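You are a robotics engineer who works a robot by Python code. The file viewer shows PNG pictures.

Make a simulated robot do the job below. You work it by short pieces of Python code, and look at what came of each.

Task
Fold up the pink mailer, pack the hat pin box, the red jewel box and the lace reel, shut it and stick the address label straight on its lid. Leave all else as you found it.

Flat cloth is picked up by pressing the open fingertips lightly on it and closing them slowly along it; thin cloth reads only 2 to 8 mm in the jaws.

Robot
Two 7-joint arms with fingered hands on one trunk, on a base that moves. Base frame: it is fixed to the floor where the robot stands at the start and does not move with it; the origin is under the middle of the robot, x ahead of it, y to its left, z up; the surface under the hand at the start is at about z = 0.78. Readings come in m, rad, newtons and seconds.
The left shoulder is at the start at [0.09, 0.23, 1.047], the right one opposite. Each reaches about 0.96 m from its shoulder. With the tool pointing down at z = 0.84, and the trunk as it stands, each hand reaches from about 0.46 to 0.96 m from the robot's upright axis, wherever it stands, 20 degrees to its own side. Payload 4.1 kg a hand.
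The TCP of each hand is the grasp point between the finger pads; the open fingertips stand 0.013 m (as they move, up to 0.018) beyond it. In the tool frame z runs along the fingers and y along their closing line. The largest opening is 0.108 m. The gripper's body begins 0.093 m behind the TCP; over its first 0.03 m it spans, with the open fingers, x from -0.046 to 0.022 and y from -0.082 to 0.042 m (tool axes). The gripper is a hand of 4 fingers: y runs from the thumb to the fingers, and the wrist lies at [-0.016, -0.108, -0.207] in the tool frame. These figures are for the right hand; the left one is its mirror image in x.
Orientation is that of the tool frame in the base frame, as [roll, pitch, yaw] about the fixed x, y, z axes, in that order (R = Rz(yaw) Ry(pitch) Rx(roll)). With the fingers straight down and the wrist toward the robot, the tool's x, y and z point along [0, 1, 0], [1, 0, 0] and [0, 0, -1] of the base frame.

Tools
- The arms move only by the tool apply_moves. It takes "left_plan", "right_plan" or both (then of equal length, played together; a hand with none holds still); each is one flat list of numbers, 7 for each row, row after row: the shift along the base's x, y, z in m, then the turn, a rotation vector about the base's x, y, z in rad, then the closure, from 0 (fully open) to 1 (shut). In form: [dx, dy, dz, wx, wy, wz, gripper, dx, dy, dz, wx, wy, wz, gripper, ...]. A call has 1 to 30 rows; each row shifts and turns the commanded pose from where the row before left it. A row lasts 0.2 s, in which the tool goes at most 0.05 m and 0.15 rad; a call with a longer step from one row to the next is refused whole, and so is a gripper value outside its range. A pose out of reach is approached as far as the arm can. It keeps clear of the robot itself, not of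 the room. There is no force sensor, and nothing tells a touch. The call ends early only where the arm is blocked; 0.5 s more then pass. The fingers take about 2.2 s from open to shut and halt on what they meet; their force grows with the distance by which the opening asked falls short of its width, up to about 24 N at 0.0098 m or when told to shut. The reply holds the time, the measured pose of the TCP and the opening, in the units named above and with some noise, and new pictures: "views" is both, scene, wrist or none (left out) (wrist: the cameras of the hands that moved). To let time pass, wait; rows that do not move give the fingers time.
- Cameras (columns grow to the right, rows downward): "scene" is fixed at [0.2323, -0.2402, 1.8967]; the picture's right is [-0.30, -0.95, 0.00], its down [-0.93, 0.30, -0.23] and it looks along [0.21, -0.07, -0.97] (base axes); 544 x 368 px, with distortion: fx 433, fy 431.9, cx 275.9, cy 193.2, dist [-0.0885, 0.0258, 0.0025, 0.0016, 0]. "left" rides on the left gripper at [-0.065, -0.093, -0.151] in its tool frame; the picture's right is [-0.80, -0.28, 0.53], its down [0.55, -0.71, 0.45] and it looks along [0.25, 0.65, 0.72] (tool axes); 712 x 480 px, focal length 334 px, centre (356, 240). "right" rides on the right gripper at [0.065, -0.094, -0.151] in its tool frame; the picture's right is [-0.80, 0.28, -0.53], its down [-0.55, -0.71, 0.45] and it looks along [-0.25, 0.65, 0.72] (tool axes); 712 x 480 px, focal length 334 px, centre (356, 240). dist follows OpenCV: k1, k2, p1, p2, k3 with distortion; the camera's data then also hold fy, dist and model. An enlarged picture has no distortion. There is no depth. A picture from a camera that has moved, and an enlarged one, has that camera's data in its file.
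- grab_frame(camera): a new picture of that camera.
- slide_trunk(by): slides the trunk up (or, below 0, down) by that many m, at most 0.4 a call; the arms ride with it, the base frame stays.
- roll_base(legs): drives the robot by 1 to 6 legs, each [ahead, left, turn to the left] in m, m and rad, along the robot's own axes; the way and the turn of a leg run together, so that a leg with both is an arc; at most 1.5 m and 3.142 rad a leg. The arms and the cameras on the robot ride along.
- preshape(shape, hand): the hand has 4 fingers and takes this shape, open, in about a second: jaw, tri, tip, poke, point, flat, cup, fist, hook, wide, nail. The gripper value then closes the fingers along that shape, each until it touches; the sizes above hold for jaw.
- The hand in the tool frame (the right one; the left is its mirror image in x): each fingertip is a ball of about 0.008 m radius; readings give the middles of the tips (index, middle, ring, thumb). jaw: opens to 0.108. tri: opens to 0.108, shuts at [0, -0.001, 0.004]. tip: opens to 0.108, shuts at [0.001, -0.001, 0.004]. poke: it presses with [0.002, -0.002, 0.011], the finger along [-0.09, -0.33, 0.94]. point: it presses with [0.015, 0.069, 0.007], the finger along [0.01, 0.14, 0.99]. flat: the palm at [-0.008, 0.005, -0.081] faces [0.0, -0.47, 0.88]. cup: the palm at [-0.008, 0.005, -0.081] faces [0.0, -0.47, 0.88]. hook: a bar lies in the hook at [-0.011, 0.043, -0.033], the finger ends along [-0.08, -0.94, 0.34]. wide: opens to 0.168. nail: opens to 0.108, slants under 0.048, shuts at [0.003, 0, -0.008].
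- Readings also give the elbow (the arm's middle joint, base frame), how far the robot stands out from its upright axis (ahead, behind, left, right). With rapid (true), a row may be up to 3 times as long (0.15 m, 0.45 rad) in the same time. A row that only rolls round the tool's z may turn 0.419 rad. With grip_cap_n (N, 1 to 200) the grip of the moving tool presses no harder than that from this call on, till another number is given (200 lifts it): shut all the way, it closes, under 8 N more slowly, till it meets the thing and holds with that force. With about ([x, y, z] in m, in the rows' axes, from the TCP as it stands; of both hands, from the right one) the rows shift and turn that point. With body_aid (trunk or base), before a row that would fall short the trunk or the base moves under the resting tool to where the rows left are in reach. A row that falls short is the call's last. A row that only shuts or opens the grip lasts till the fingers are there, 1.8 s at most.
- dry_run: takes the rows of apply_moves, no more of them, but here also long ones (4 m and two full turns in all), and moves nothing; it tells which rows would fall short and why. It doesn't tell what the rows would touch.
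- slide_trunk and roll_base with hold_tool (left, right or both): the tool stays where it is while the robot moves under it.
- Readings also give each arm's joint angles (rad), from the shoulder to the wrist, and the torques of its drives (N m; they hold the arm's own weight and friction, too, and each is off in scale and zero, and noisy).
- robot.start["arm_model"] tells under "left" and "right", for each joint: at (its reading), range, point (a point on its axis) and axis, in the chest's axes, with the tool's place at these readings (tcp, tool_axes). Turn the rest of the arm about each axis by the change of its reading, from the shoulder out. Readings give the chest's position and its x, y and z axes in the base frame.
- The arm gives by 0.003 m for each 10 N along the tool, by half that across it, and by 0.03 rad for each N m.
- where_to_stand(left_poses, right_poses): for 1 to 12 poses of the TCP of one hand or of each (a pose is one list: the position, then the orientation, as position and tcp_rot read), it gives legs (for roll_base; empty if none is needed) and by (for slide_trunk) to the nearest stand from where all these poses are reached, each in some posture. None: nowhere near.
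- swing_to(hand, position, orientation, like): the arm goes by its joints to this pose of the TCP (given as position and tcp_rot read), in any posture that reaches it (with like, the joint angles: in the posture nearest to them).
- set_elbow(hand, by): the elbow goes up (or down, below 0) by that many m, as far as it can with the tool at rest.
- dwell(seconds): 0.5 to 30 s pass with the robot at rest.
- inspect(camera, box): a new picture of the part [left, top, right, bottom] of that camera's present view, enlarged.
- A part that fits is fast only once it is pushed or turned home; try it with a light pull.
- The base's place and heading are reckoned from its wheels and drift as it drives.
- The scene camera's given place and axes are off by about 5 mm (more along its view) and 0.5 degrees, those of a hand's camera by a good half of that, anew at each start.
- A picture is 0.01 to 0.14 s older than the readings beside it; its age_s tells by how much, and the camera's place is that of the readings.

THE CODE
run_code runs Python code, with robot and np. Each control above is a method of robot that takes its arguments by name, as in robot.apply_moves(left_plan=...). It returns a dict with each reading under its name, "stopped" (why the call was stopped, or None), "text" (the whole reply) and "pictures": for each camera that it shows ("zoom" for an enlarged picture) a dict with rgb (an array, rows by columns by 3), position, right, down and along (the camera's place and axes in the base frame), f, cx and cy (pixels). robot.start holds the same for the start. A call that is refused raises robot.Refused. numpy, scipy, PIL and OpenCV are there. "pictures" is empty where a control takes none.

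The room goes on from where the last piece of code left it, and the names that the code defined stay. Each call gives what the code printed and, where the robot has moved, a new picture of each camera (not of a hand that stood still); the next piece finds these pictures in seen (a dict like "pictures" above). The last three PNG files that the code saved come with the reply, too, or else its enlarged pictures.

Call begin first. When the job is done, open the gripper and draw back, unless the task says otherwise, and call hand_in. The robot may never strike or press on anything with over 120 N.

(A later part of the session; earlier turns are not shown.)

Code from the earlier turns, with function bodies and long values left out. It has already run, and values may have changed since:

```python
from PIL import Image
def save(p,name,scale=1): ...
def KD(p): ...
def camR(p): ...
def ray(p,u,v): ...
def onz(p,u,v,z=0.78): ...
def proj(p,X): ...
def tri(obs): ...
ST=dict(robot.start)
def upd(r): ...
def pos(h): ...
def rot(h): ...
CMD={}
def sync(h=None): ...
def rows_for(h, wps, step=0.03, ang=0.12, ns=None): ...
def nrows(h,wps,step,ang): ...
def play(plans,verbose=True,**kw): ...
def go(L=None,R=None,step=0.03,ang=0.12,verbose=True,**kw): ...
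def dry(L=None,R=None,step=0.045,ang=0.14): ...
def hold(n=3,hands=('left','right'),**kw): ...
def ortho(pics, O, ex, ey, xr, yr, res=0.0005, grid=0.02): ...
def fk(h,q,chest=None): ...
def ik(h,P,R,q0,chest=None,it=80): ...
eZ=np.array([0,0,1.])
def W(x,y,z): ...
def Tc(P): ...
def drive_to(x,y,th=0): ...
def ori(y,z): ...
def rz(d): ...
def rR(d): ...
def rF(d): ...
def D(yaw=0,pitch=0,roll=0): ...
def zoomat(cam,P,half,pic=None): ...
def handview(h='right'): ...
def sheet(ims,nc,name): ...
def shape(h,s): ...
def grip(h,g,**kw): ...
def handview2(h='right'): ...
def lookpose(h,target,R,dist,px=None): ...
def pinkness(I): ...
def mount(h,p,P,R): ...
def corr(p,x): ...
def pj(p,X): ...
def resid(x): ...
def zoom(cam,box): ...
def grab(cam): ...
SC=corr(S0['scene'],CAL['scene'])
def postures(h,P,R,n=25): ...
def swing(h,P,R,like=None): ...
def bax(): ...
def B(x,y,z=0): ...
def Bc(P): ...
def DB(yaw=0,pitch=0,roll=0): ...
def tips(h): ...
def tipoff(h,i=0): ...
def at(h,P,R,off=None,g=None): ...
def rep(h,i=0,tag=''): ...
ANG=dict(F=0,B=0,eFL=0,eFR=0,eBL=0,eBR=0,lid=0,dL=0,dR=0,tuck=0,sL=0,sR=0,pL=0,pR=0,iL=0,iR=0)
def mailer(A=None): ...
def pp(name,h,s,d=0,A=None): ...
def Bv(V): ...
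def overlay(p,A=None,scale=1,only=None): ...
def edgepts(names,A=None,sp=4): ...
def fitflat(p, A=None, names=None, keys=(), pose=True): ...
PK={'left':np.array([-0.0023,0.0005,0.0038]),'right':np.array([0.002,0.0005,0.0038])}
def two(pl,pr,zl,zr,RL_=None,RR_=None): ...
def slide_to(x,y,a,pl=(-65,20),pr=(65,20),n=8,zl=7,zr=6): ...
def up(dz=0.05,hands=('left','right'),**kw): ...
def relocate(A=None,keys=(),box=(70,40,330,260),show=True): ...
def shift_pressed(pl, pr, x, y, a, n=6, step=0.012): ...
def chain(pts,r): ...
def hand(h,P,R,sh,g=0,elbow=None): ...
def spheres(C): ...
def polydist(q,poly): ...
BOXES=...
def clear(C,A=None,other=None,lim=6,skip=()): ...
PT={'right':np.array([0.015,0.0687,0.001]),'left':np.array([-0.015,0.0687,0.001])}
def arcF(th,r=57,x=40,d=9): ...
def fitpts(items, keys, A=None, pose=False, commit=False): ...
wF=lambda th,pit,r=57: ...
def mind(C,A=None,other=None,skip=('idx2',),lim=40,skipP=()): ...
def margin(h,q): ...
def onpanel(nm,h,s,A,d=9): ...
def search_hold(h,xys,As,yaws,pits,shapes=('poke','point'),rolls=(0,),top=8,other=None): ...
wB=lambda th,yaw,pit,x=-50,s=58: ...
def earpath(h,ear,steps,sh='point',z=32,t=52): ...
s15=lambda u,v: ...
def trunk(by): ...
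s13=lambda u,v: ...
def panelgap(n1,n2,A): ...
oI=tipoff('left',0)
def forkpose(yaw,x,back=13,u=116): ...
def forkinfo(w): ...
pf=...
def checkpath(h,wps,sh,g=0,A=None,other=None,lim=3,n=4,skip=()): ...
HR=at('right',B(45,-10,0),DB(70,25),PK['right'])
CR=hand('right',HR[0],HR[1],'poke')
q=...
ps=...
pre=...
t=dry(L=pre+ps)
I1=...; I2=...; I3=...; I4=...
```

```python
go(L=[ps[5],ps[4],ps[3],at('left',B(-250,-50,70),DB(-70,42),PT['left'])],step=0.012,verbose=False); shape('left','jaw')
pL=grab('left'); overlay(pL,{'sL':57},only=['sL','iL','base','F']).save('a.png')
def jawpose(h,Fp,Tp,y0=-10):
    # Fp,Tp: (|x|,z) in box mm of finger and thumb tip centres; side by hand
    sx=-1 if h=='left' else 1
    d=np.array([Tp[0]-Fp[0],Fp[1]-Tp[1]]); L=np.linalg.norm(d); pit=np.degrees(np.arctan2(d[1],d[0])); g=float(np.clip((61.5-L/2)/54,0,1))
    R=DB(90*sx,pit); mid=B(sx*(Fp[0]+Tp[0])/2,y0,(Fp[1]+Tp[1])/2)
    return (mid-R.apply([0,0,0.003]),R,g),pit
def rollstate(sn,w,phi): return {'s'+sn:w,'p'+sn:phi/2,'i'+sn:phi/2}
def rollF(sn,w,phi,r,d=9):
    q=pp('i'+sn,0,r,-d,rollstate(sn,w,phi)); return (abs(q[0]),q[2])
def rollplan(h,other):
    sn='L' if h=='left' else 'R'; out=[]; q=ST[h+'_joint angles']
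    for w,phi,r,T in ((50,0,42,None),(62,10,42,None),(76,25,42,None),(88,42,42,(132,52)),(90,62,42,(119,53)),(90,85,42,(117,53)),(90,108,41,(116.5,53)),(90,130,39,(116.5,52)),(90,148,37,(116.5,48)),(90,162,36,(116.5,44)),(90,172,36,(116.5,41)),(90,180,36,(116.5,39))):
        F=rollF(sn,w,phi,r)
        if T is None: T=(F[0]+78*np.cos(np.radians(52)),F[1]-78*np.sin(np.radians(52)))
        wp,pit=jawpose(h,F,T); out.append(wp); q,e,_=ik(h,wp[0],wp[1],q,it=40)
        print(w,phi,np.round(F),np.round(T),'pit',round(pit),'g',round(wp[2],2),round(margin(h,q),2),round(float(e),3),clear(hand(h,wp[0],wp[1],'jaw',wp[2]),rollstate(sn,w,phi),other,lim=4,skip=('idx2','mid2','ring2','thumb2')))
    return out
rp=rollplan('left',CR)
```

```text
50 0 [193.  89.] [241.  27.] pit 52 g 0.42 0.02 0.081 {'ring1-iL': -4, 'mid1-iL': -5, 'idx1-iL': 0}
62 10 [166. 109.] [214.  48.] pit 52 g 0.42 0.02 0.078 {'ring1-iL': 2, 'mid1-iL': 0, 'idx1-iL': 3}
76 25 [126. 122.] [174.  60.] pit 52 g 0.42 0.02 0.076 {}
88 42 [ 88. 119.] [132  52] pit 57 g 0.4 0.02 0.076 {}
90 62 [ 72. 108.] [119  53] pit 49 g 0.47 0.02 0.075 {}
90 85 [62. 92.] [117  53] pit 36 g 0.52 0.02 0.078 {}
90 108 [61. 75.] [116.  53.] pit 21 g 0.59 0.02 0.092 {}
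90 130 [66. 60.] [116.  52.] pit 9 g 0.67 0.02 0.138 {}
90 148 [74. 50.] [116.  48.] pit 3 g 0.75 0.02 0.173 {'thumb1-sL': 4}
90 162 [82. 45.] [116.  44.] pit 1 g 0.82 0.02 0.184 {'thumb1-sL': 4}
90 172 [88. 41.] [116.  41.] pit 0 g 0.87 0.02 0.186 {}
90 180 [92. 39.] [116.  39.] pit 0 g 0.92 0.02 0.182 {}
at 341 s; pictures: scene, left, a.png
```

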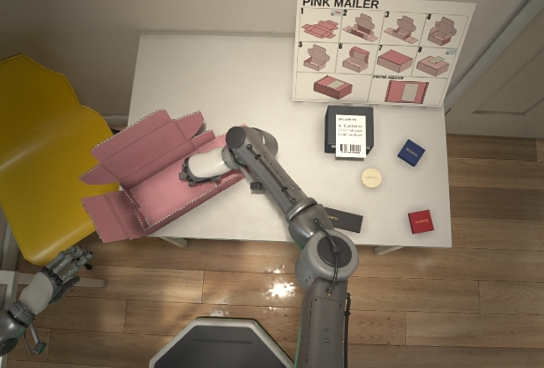

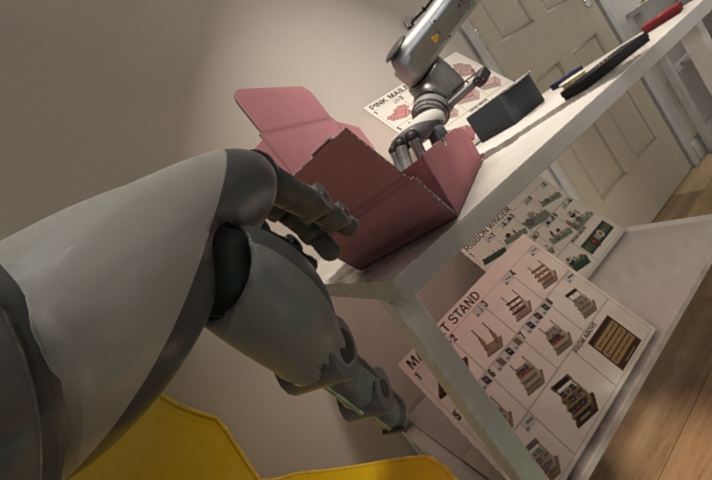

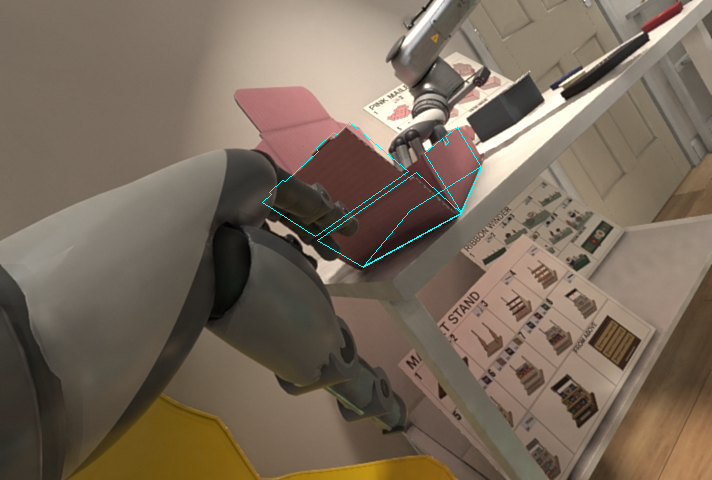

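```python
print(ST['left_joint angles'],Tc(np.array(ST['left_elbow'])))
for k in (0,4,7,11):
    print(k,np.round(ik('left',rp[k][0],rp[k][1],ST['left_joint angles'])[0],2),[(np.round(o[0],2),round(o[1],2)) for o in postures('left',rp[k][0],rp[k][1],8)])
print(dry(L=rp)[:300])
```

```text
[0.236, 1.429, -1.271, 1.85, -2.0, -0.723, 3.019] [-0.6613  0.0448  1.156 ]
0 [ 1.28  1.03 -2.55  1.53 -1.77 -1.39  2.98] [(array([-0.13,  0.37,  0.25,  1.92,  1.82, -1.14, -1.24]), np.float64(0.59)), (array([ 0.19,  1.21, -1.05,  1.85,  0.56,  0.63,  0.24]), np.float64(0.66)), (array([-0.08,  0.87, -0.48,  1.65, -0.35,  0.69,  0.98]), np.float64(0.86)), (array([-0.12,  0.55, -0.07,  1.55, -0.94,  0.97,  1.38]), np.float64(0.95))]
4 [ 1.34  0.97 -2.33  1.57 -1.7  -1.07  2.98] [(array([ 0.46,  1.09, -1.14,  1.95,  0.98,  0.32, -0.08]), np.float64(0.56)), (array([ 0.03,  0.37, -0.03,  1.97,  1.54, -0.89, -1.01]), np.float64(0.55)), (array([ 0.19,  0.85, -0.74,  1.72, -0.26,  0.37,  0.98]), np.float64(0.8)), (array([ 0.11,  0.68, -0.47,  1.62, -0.79,  0.55,  1.39]), np.float64(0.9))]
7 [ 0.45  0.79 -0.53  1.69 -1.9   0.94  2.65] [(array([ 1.53,  0.98, -2.07,  1.74, -2.31,  0.01, -2.34]), np.float64(0.49)), (array([ 1.03,  1.11, -1.64,  2.01,  0.51, -0.32,  0.77]), np.float64(0.51)), (array([ 0.7 ,  1.03, -1.14,  2.05,  0.85, -0.61,  0.28]), np.float64(0.46)), (array([ 1.74,  0.82, -2.38,  2.01,  2.53,  0.37, -0.73]), np.float64(0.19)), (array([ 0.37,  0.72, -0.59,  2.05,  0.92, -1.05, -0.1 ]), np.float64(0.47))]
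11 [ 0.38  0.58 -0.29  1.68 -2.12  1.28  2.59] [(array([ 0.47,  0.8 , -0.74,  2.03,  0.91, -1.07,  0.01]), np.float64(0.49)), (array([ 1.29,  1.06, -1.99,  1.96,  0.4 , -0.27,  1.04]), np.float64(0.55)), (array([ 0.39,  0.6 , -0.31,  1.68, -2.11,  1.26,  2.6 ]), np.float64(0.4)), (array([ 1.67,  0.85, -2.28,  1.71, -2.27, -0.  , -2.23]), np.float64(0.29))]
left hand would fall short: row 2, 3 (row 2: joint 3, 7 at its end (1 is at the shoulder); short by 0.026 m and 0.105 rad; another posture of the arm reaches the last pose; with body_aid the robot looks for a place from which the rows are in reach)
left fingertips at the last pose, as now bent (base
at 341 s; pictures: scene
```

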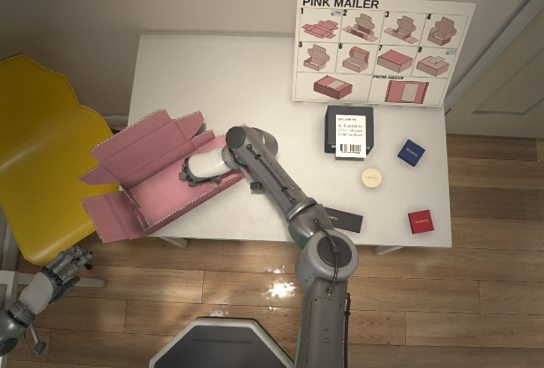

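```python
def swingcheck(h,q1,sh,g=0,other=None):
    q0=np.array(ST[h+'_joint angles']); out={}
    for t in np.linspace(0,1,11):
        p,R,pts,_=fk(h,q0+(q1-q0)*t)
        for k,v in clear(hand(h,p,R,sh,g),None,other,lim=40).items(): out[k]=min(v,out.get(k,99))
    print('swing clearance',out); return out
w=at('left',B(-280,-50,200),DB(-66,42),PT['left'])
print(dry(L=w)[:150]); go(L=w); 
P_,R_=W(-0.39,0.42,0.97),DB(-88,45)
q,e,_=ik('left',P_,R_,[0.2,0.9,-0.7,1.8,-0.2,0.5,0.9]); print(q,e)
if not swingcheck('left',q,'jaw',0,CR): swing('left',P_,R_,q)
print(dry(L=rp)[:300])
```

```text
every row is in reach
left fingertips at the last pose, as now bent (base frame): [[0.445, 0.205, 0.975], [0.459, 0.219, 0.971], [0.471, 0.232, 0.973]
left pos [0.4225 0.2481 0.9382] err [-0.003   0.0003  0.0024] rerr 0.009 w 0.1039
[-0.131   1.3306 -0.4083  1.9129 -0.0381  0.5589  1.0313] 5.600196938677439e-16
swing clearance {}
None [-0.3914  0.4204  0.9699] [ 0.0008  0.0012 -0.0001] [-0.145, 1.332, -0.398, 1.915, -0.031, 0.567, 1.019]
every row is in reach
left fingertips at the last pose, as now bent (base frame): [[0.533, -0.024, 0.82], [0.552, -0.02, 0.82], [0.568, -0.016, 0.823], [0.519, 0.098, 0.821]]
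at 345 s; pictures: scene, left
```

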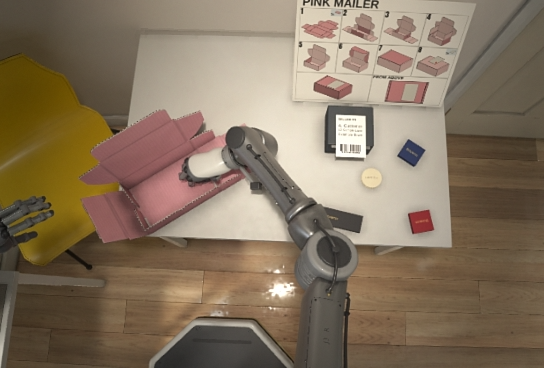

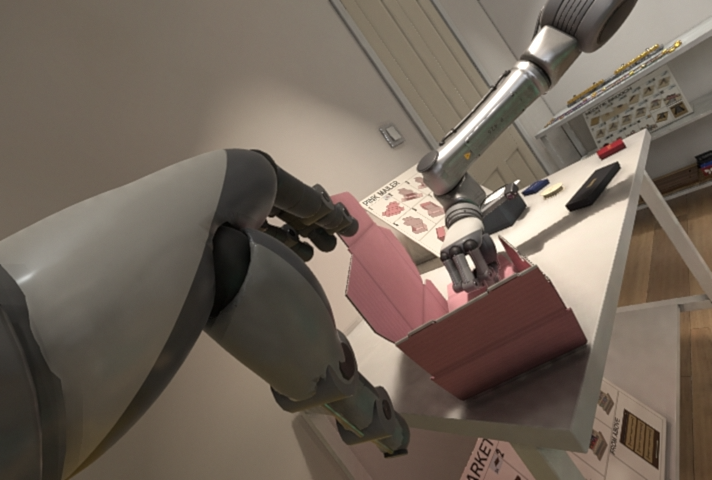

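```python
rp[3]=(rp[3][0],rp[3][1],rp[2][2])
pre=[(rp[0][0]-bax()[0]*0.045+eZ*0.01,rp[0][1],rp[0][2])]
checkpath('left',pre,'jaw',0.2,{'sL':55},CR)
go(L=pre,step=0.02); hold(2,('left',),verbose=False)
go(L=rp[:4],step=0.008); rep('left',1); rep('left',3)
def views4(A,name='a.png',c=(-100,0,50)):
    I1=overlay(grab('left'),A,only=['sL','iL','sR','iR','base']); I2=overlay(zoomat('scene',B(*c),50,SC),A,scale=1.3,only=['sL','iL','sR','iR','base','F','B']); I3=Image.fromarray(grab('right')['rgb']); 
    return [I1,I2,I3]
v1=views4(rollstate('L',88,42))
go(L=rp[4:7],step=0.006,ang=0.08); rep('left',1); rep('left',3); print(ST['left_joint angles'])
v2=views4(rollstate('L',90,108))
sheet([v1[0],v2[0],v1[1],v2[1],v1[2],v2[2]],2,'a.png')
```

```text
clearance: {}
left pos [0.4866 0.1919 0.8511] err [-0.0017 -0.0004  0.0001] rerr 0.006 w 0.0628
left pos [0.5248 0.0468 0.8676] err [-0.0006  0.0016 -0.0004] rerr 0.003 w 0.0648
 [-89.1   0.2 116.7] [-0.6  1.6 -0.4] [0.0103, 0.0389, 0.0045] [8.41, 8.87, 5.07, 4.45, -0.01, 0.34, 0.0]
 [-132.5   -5.7   52.3] [-0.6  1.6 -0.4] [0.0045, -0.0387, 0.0035] [8.41, 8.87, 5.07, 4.45, -0.01, 0.34, 0.0]
left pos [0.5294 0.0241 0.8495] err [-0.0015  0.001   0.0019] rerr 0.001 w 0.0496
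 [-58.3  -0.4  76.9] [-1.5  1.   1.9] [0.0108, 0.0336, 0.0041] [12.83, 7.9, 6.45, 2.11, 0.04, -0.17, 0.01]
 [-119.3   -8.3   53.7] [-1.5  1.   1.9] [0.0029, -0.0317, 0.0035] [12.83, 7.9, 6.45, 2.11, 0.04, -0.17, 0.01]
[0.791, 1.141, -1.45, 1.895, -0.136, -0.065, 1.246]
at 355 s; pictures: scene, left, a.png
```

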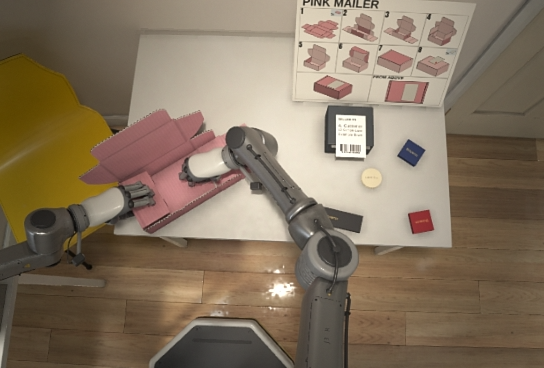

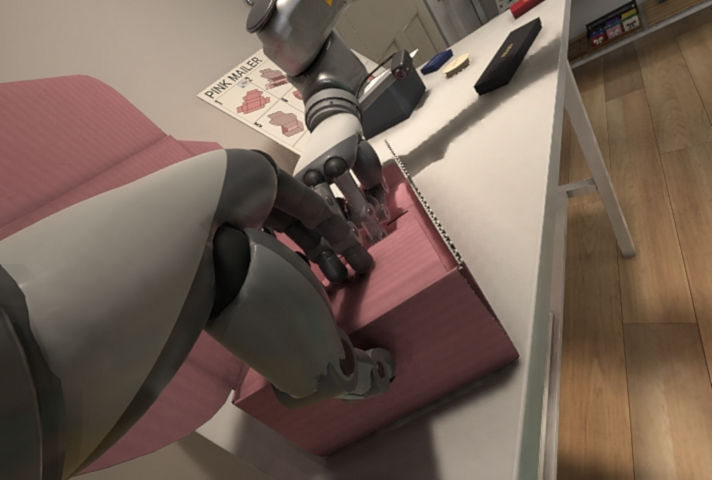

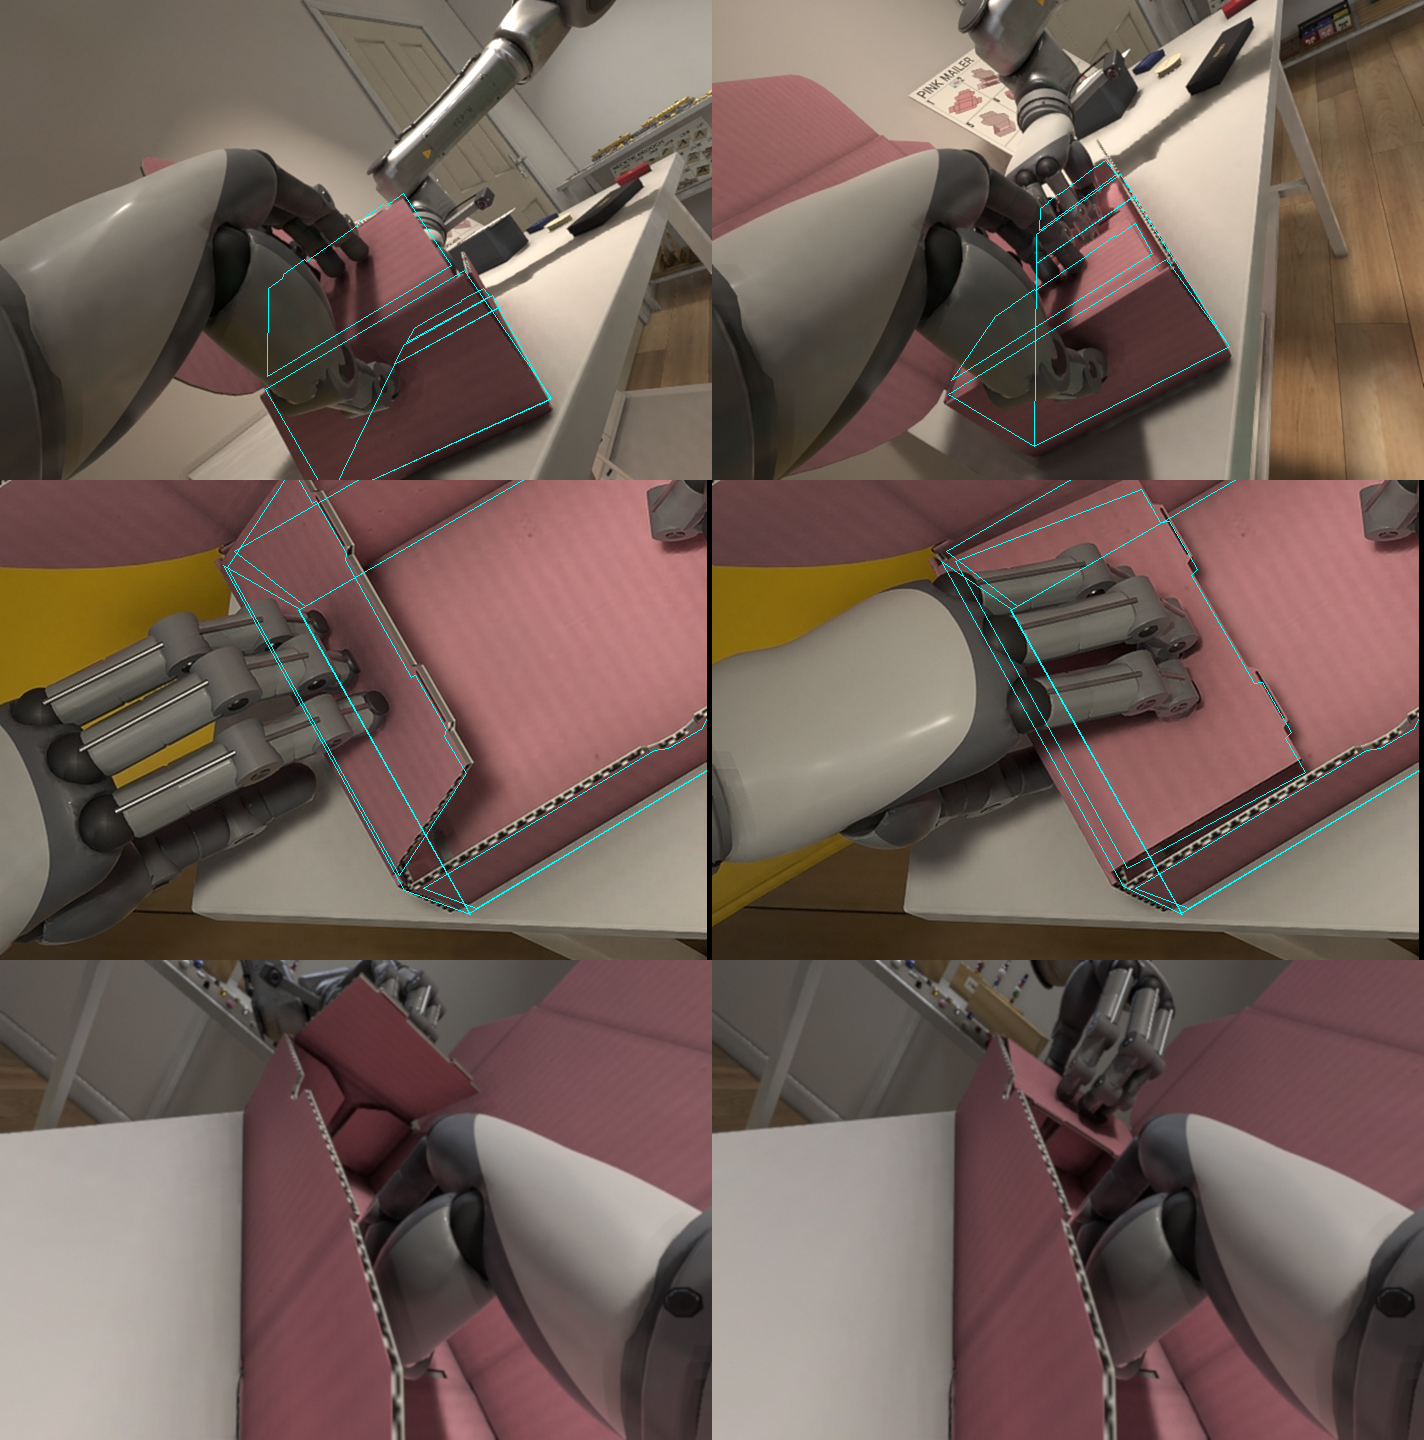

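```python
print(dry(L=rp[7:])[:100])
go(L=rp[7:10],step=0.005,ang=0.07); rep('left',1); rep('left',3)
I1=Image.fromarray(zoomat('scene',B(-90,0,30),46,SC)['rgb']).resize((712,486)); I2=Image.fromarray(zoomat('right',B(-90,10,30),130)['rgb'])
go(L=rp[10:],step=0.003,ang=0.07); hold(2,('left',),verbose=False); rep('left',1); rep('left',3); print(ST['left_grip_width'],ST['left_joint angles'])
I3=Image.fromarray(zoomat('scene',B(-90,0,30),46,SC)['rgb']).resize((712,486)); I4=Image.fromarray(zoomat('right',B(-90,10,30),130)['rgb'])
sheet([I1,I2,I3,I4],2,'a.png')
```

```text
every row is in reach
left fingertips at the last pose, as now bent (base frame): [[0.525, 0.005, 0.
left pos [0.5282 0.0307 0.8297] err [-0.0004 -0.0016  0.0014] rerr 0.008 w 0.0374
 [-70.2  -1.   45.6] [-0.4 -1.6  1.4] [0.0097, 0.0275, 0.0038] [14.29, 6.33, 4.84, 0.88, 0.0, -0.06, -0.04]
 [-121.7   -9.5   45.4] [-0.4 -1.6  1.4] [0.0014, -0.024, 0.0027] [14.29, 6.33, 4.84, 0.88, 0.0, -0.06, -0.04]
left pos [0.5274 0.0366 0.8237] err [ 0.0001 -0.0008  0.0006] rerr 0.006 w 0.0295
 [-86.3   0.   38. ] [-0.9  0.7 -0.7] [0.0106, 0.0191, 0.0036] [15.46, 6.14, 6.57, 0.8, -0.21, 0.09, 0.08]
 [-120.5  -11.2   39.1] [-0.9  0.7 -0.7] [-0.0004, -0.0151, 0.0021] [15.46, 6.14, 6.57, 0.8, -0.21, 0.09, 0.08]
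0.022 [1.354, 1.054, -2.091, 1.93, 0.162, -0.213, 1.304]
at 360 s; pictures: scene, left, a.png
```

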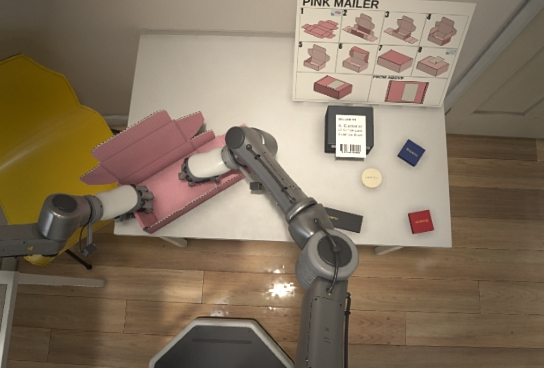

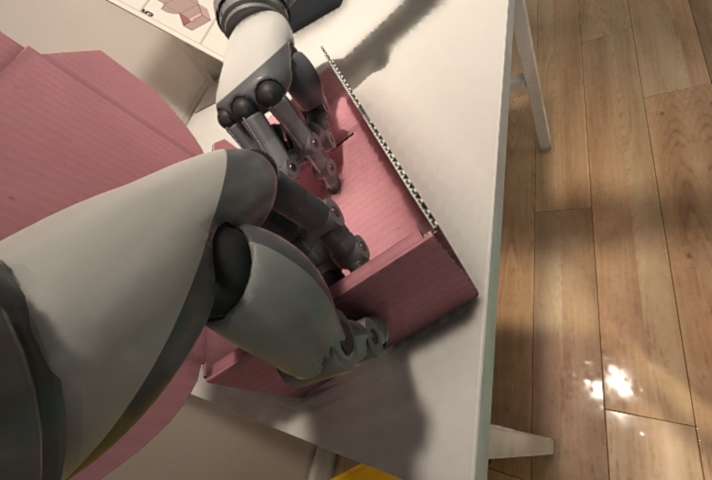

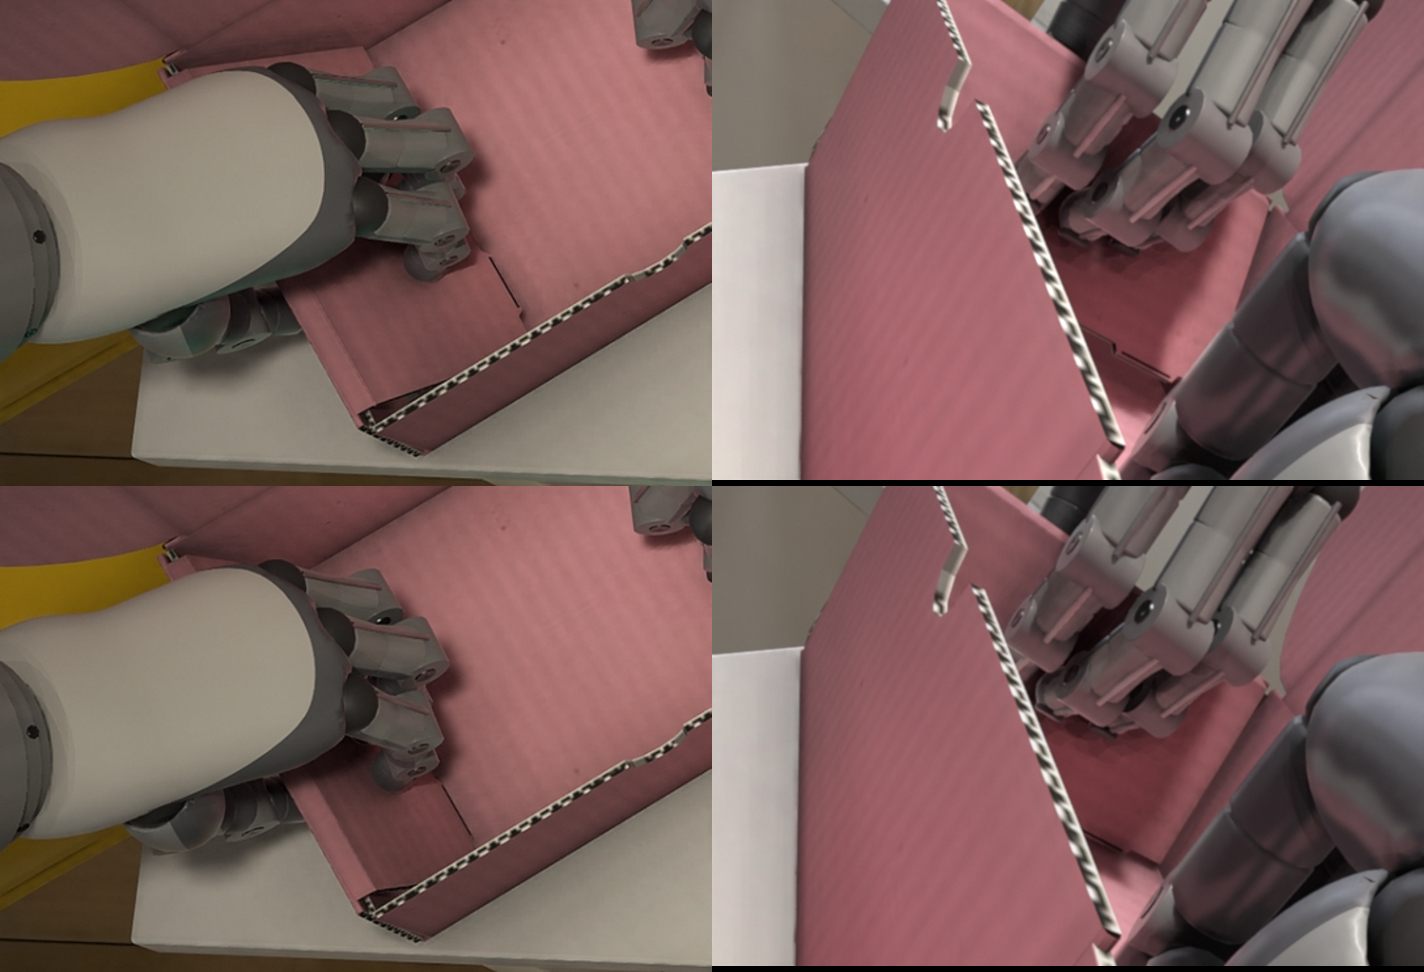

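```python
robot.dwell(seconds=0.5); upd(robot.dwell(seconds=0.5)); print(ST['left_grip_width']); rep('left',1); rep('left',3)
grip('left',1.0); hold(4,('left',),verbose=False); print(ST['left_grip_width'],ST['left_fingertips']); rep('left',1); rep('left',3)
I3=Image.fromarray(zoomat('scene',B(-90,0,30),46,SC)['rgb']).resize((712,486)); I4=Image.fromarray(zoomat('right',B(-95,30,20),90)['rgb'])
sheet([I3,I4],2,'a.png')
```

```text
0.02
 [-88.6  -0.9  38.4] [-1.3  1.  -0.7] [0.0101, 0.0172, 0.0032] [16.14, 5.91, 6.68, 0.43, -0.16, 0.15, 0.06]
 [-120.9  -11.5   39.2] [-1.3  1.  -0.7] [-0.0004, -0.0151, 0.0021] [16.14, 5.91, 6.68, 0.43, -0.16, 0.15, 0.06]
0.0195 [[-0.009, 0.0168, 0.0041], [0.0101, 0.0172, 0.0032], [0.0267, 0.0166, 0.0002], [0.0008, -0.0138, 0.0019]]
 [-89.8  -1.3  39.9] [-2.   2.1  0.8] [0.0101, 0.0172, 0.0032] [15.46, 5.66, 6.84, 0.46, -0.21, 0.1, 0.09]
 [-120.8  -10.7   40.8] [-2.   2.1  0.8] [0.0008, -0.0138, 0.0019] [15.46, 5.66, 6.84, 0.46, -0.21, 0.1, 0.09]
at 364 s; pictures: scene, a.png
```

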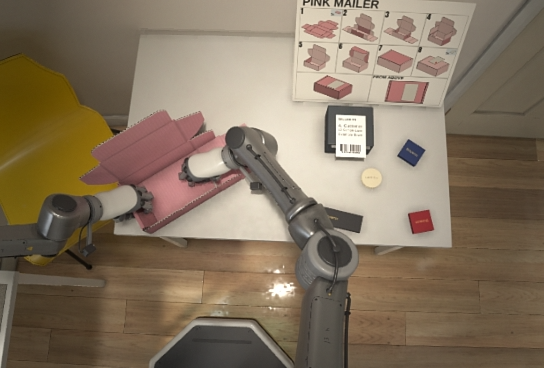

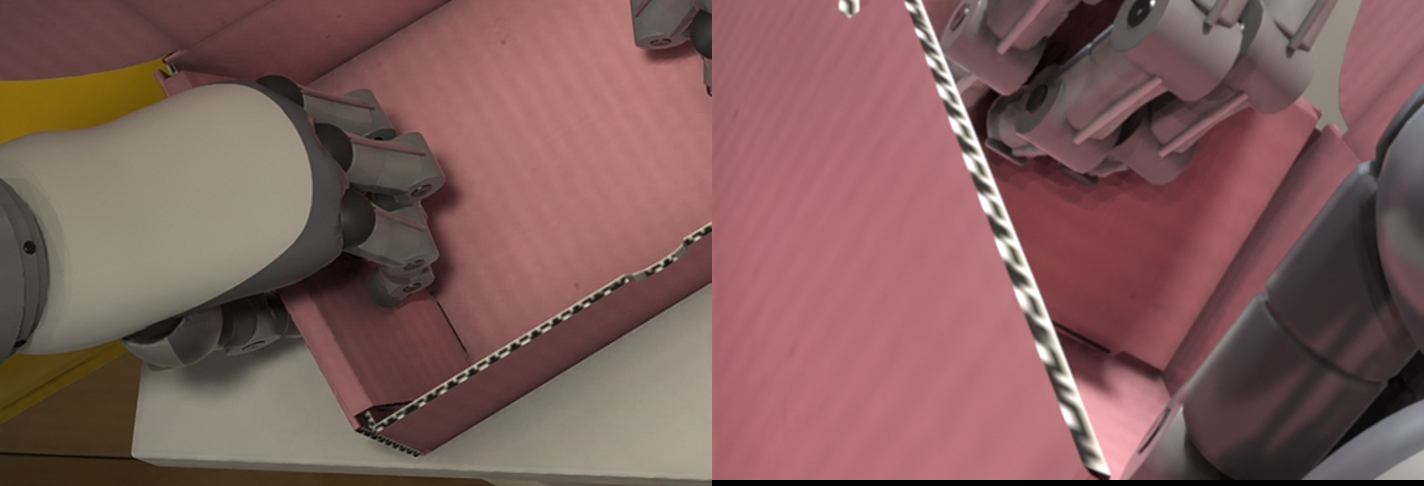

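```python
zs=zoomat('scene',B(-100,-20,30),46,SC); zr=zoomat('right',B(-97,40,15),60); zl=zoomat('left',B(-105,-55,60),80)
A_={'sL':88,'pL':90,'iL':80}
overlay(zs,A_,2,only=['sL','pL','iL','base','F','B']).save('a.png'); overlay(zr,A_,1.3,only=['sL','pL','iL','base','B','slot2']).save('b.png'); save(zl,'c.png',1.3)
```

```text
at 364 s; pictures: a.png, b.png, c.png
```

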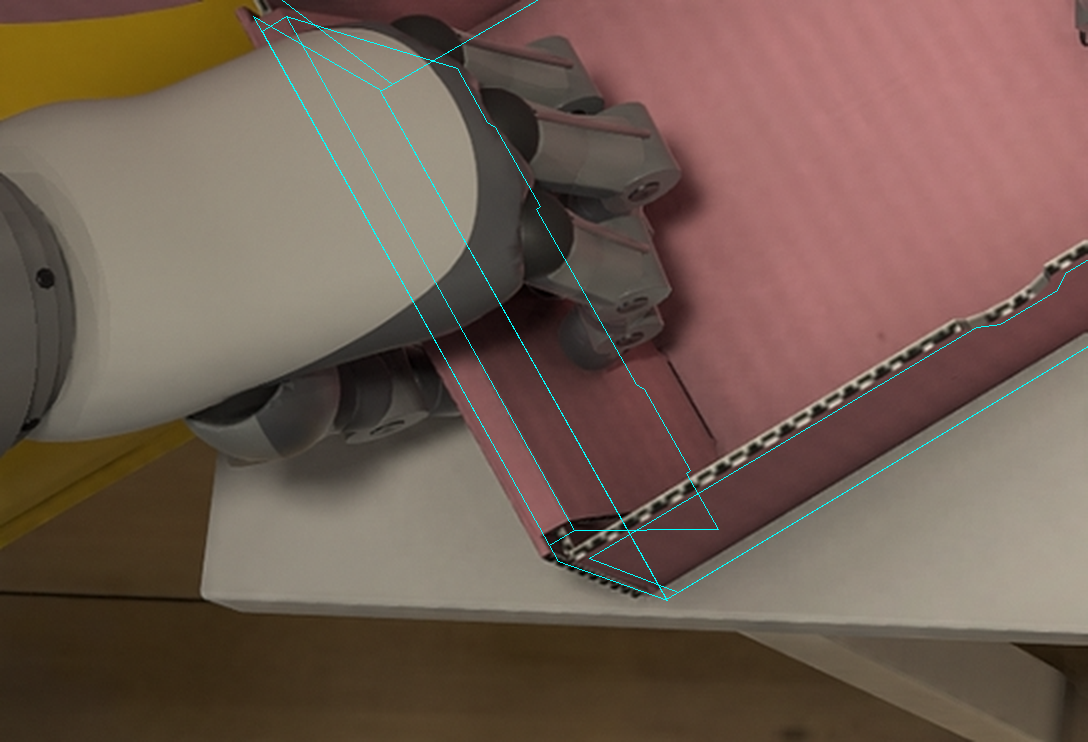

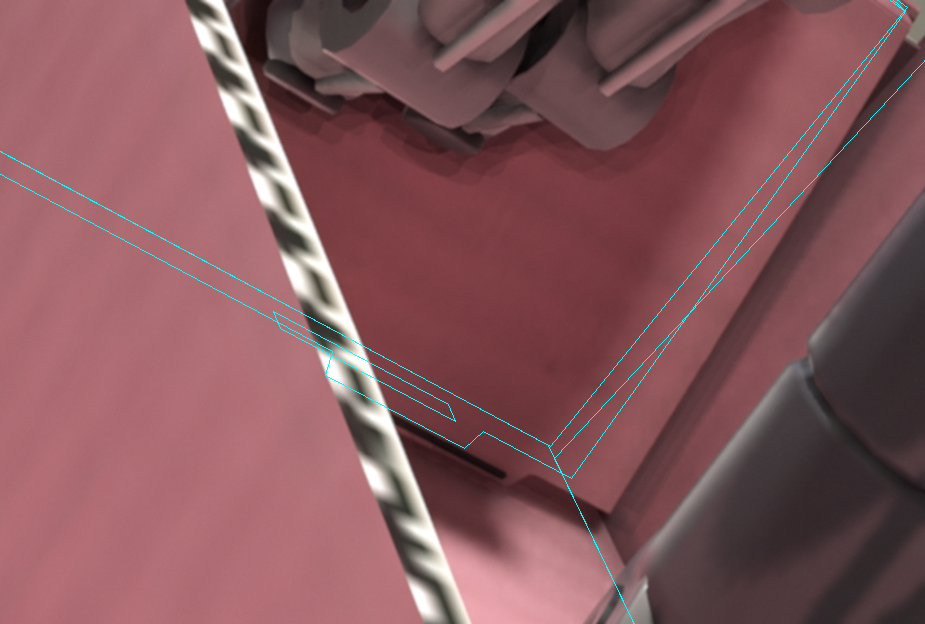

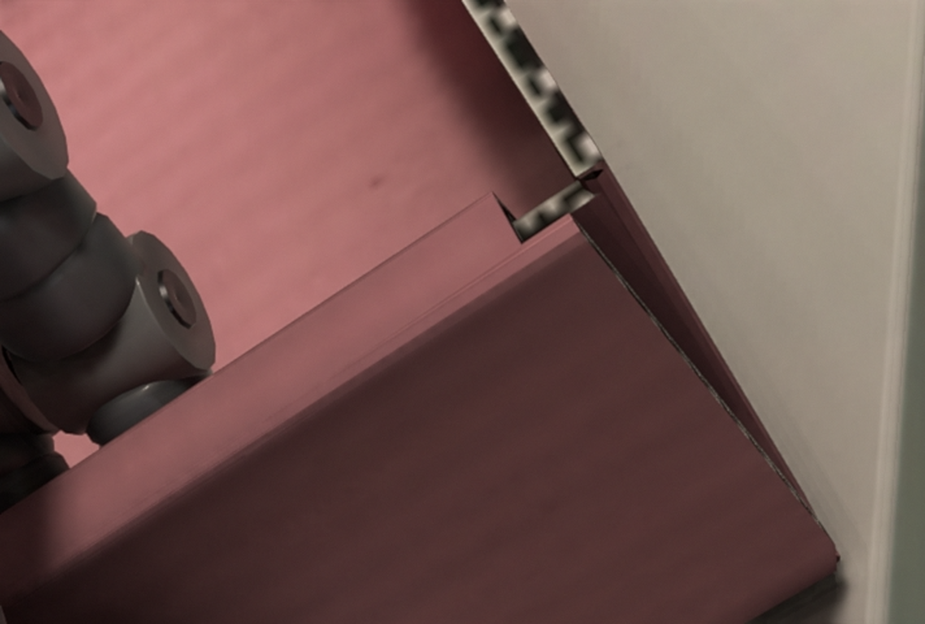

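```python
def pinchpose(h,x,z,g,y0=-10,pit=0):
    sx=-1 if h=='left' else 1; R=DB(90*sx,pit); return (B(sx*x,y0,z)-R.apply([0,0,0.003]),R,g)
go(L=[pinchpose('left',99,38,0.78)],step=0.003); hold(3,('left',),verbose=False); print(ST['left_grip_width'])
go(L=[pinchpose('left',95,28,0.70),pinchpose('left',94,15,0.70)],step=0.004); rep('left',1); rep('left',3)
I1=Image.fromarray(zoomat('scene',B(-100,-20,30),46,SC)['rgb']).resize((712,486)); I2=Image.fromarray(zoomat('right',B(-97,40,15),70)['rgb'])
for x,g in ((96,0.76),(98,0.82),(100,0.9),(101,1.0)):
    go(L=pinchpose('left',x,15,g),verbose=False); hold(3,('left',),verbose=False); print(g,ST['left_grip_width'],Bc(tips('left')[1]),Bc(tips('left')[3]))
hold(5,('left',),verbose=False); print(ST['left_grip_width'],Bc(tips('left')[1]),Bc(tips('left')[3]))
I3=Image.fromarray(zoomat('scene',B(-100,-20,30),46,SC)['rgb']).resize((712,486)); I4=Image.fromarray(zoomat('right',B(-97,40,15),70)['rgb'])
sheet([I1,I2,I3,I4],2,'a.png')
```

```text
left pos [0.5274 0.0325 0.8222] err [-0.0013  0.0004  0.0002] rerr 0.006 w 0.0269
0.0249
left pos [0.5288 0.0268 0.7986] err [-0.0011 -0.0004 -0.0004] rerr 0.008 w 0.0349
 [-69.6  -0.8  13.2] [-1.1 -0.4 -0.4] [0.0105, 0.0242, 0.0042] [15.21, 5.99, 6.41, 0.3, -0.19, 0.09, 0.04]
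 [-120.1   -9.    15.4] [-1.1 -0.4 -0.4] [0.0021, -0.0263, 0.0023] [15.21, 5.99, 6.41, 0.3, -0.19, 0.09, 0.04]
0.76 0.0285 [-76.8  -0.1  13.6] [-119.4   -9.3   14.3]
0.82 0.0241 [-82.1  -0.2  15.2] [-120.8   -9.3   15.4]
0.9 0.0189 [-88.2  -0.7  15.3] [-118.9   -9.9   15.3]
1.0 0.0167 [-90.8  -1.   14.4] [-119.2  -11.3   14.7]
0.0167 [-91.   -1.1  14.3] [-118.   -10.6   14.3]
at 377 s; pictures: scene, left, a.png
```

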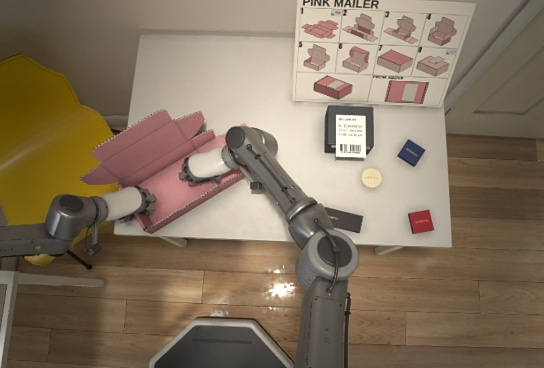

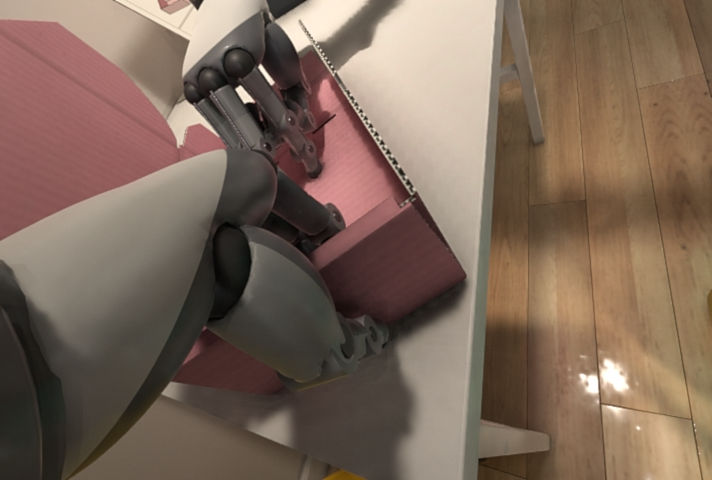

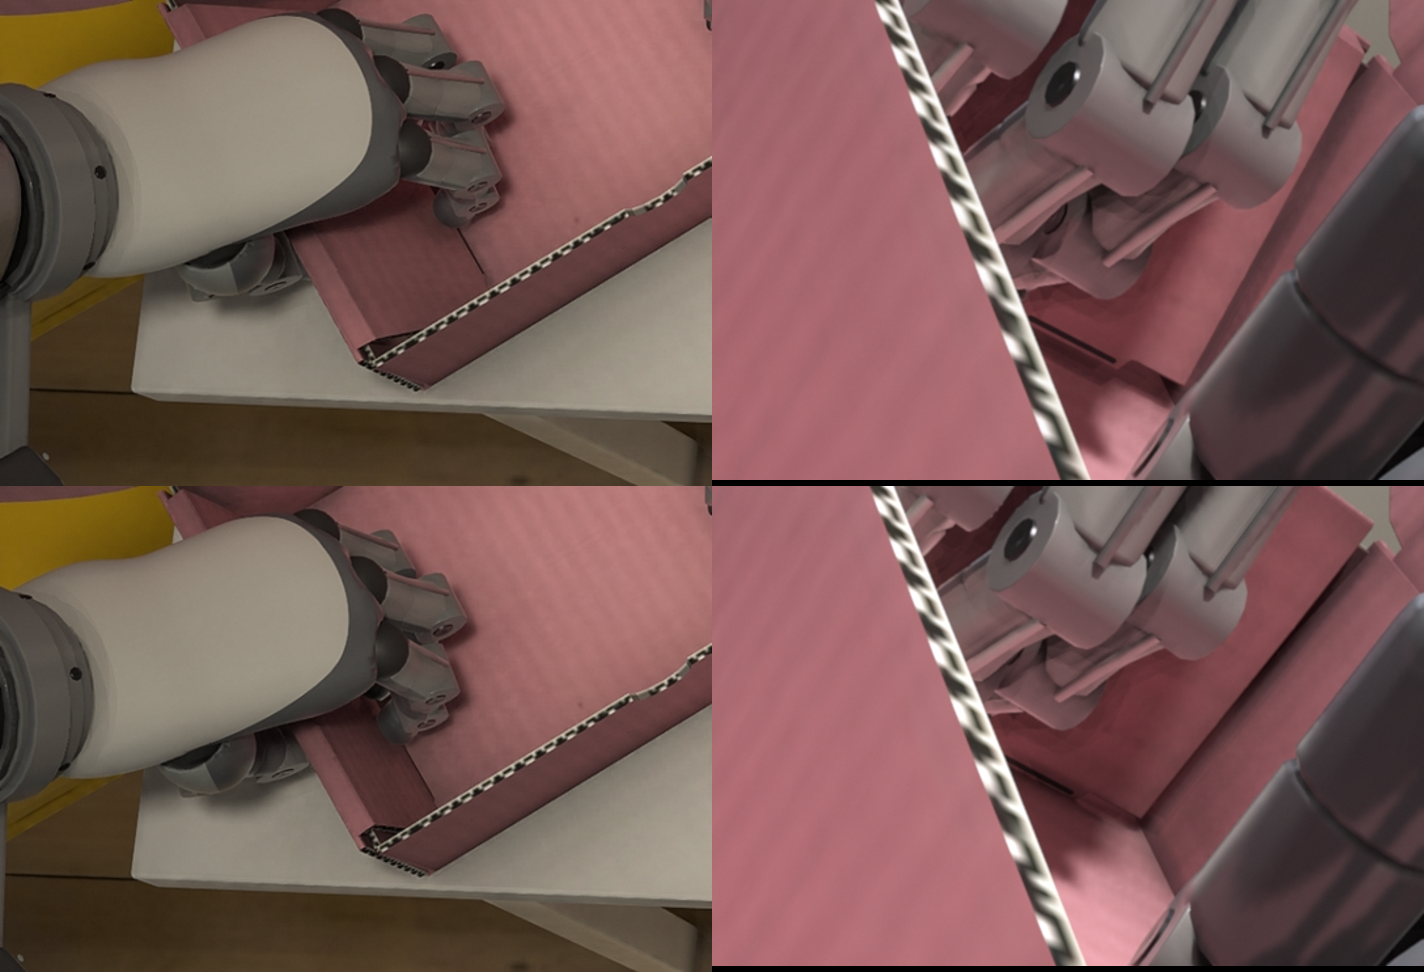

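```python
go(L=pinchpose('left',102,15,0.7),verbose=False); hold(4,('left',),verbose=False); print(ST['left_grip_width'],Bc(tips('left')[1]),Bc(tips('left')[3]))
I1=Image.fromarray(zoomat('scene',B(-100,-20,30),46,SC)['rgb']).resize((712,486)); I2=Image.fromarray(zoomat('right',B(-97,40,15),70)['rgb'])
sheet([I1,I2],2,'a.png')
```

```text
0.0322 [-77.5  -1.2  14.7] [-125.2   -9.5   15.1]
at 379 s; pictures: scene, left, a.png
```

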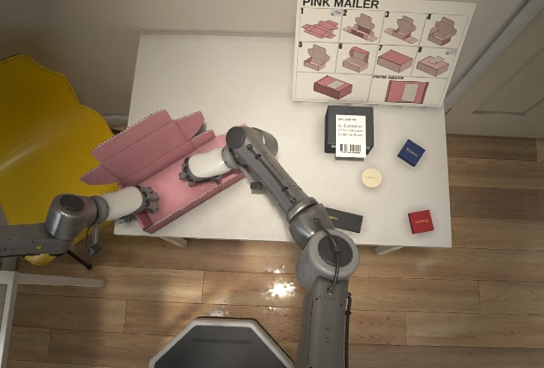

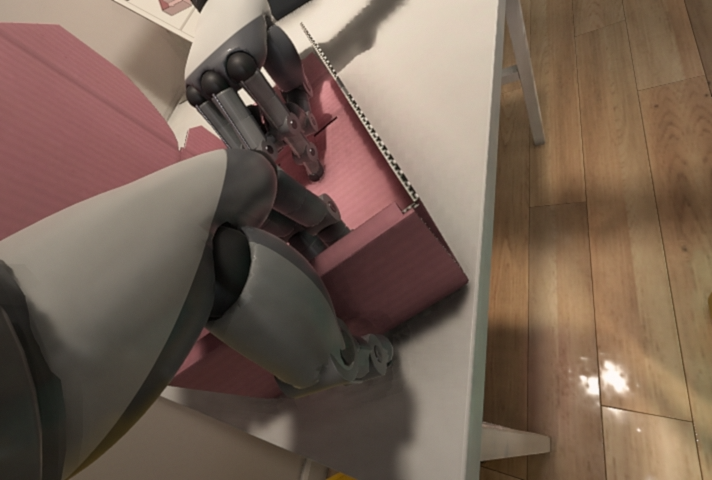

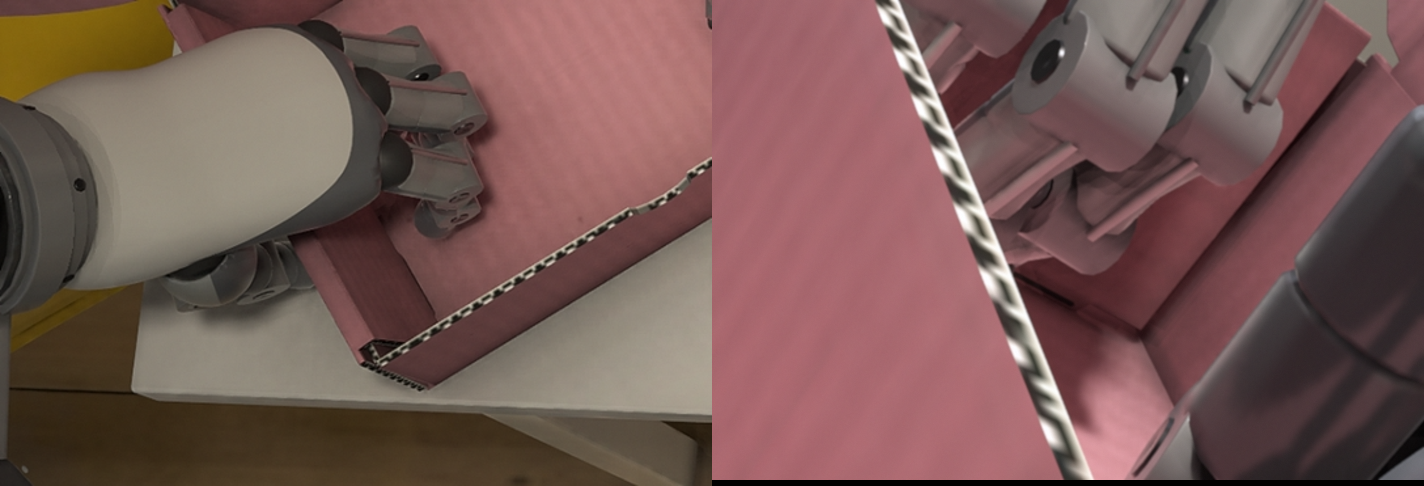

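```python
go(L=[pinchpose('left',102,60,0.7),pinchpose('left',104,110,0.7),pinchpose('left',200,150,0.7,-30)],step=0.012)
ANG.update(sL=88,pL=90,iL=90)
up(0.03,('right',))
R_=DB(80,25); P_=lookpose('right',B(-100,0,5),R_,0.30,(250,230)); print(Bc(P_))
w=at('right',B(20,25,95),DB(80,22),PK['right']); checkpath('right',[w],'poke'); go(R=w)
zr=zoomat('right',B(-100,0,10),85); zs=zoomat('scene',B(-100,0,30),46,SC)
save(zr,'a.png',1.6); overlay(zs,None,2,only=['sL','pL','base','F','B','slot2','slot3']).save('b.png')
```

```text
left pos [0.4824 0.125  0.934 ] err [-0.0022 -0.0001 -0.    ] rerr 0.004 w 0.0322
[17.8 51.1 63.9]
clearance: {}
right pos [ 0.5943 -0.0754  0.8789] err [ 0.0005  0.0011 -0.0004] rerr 0.006 w 0.0001
at 384 s; pictures: scene, right, left, a.png, b.png
```

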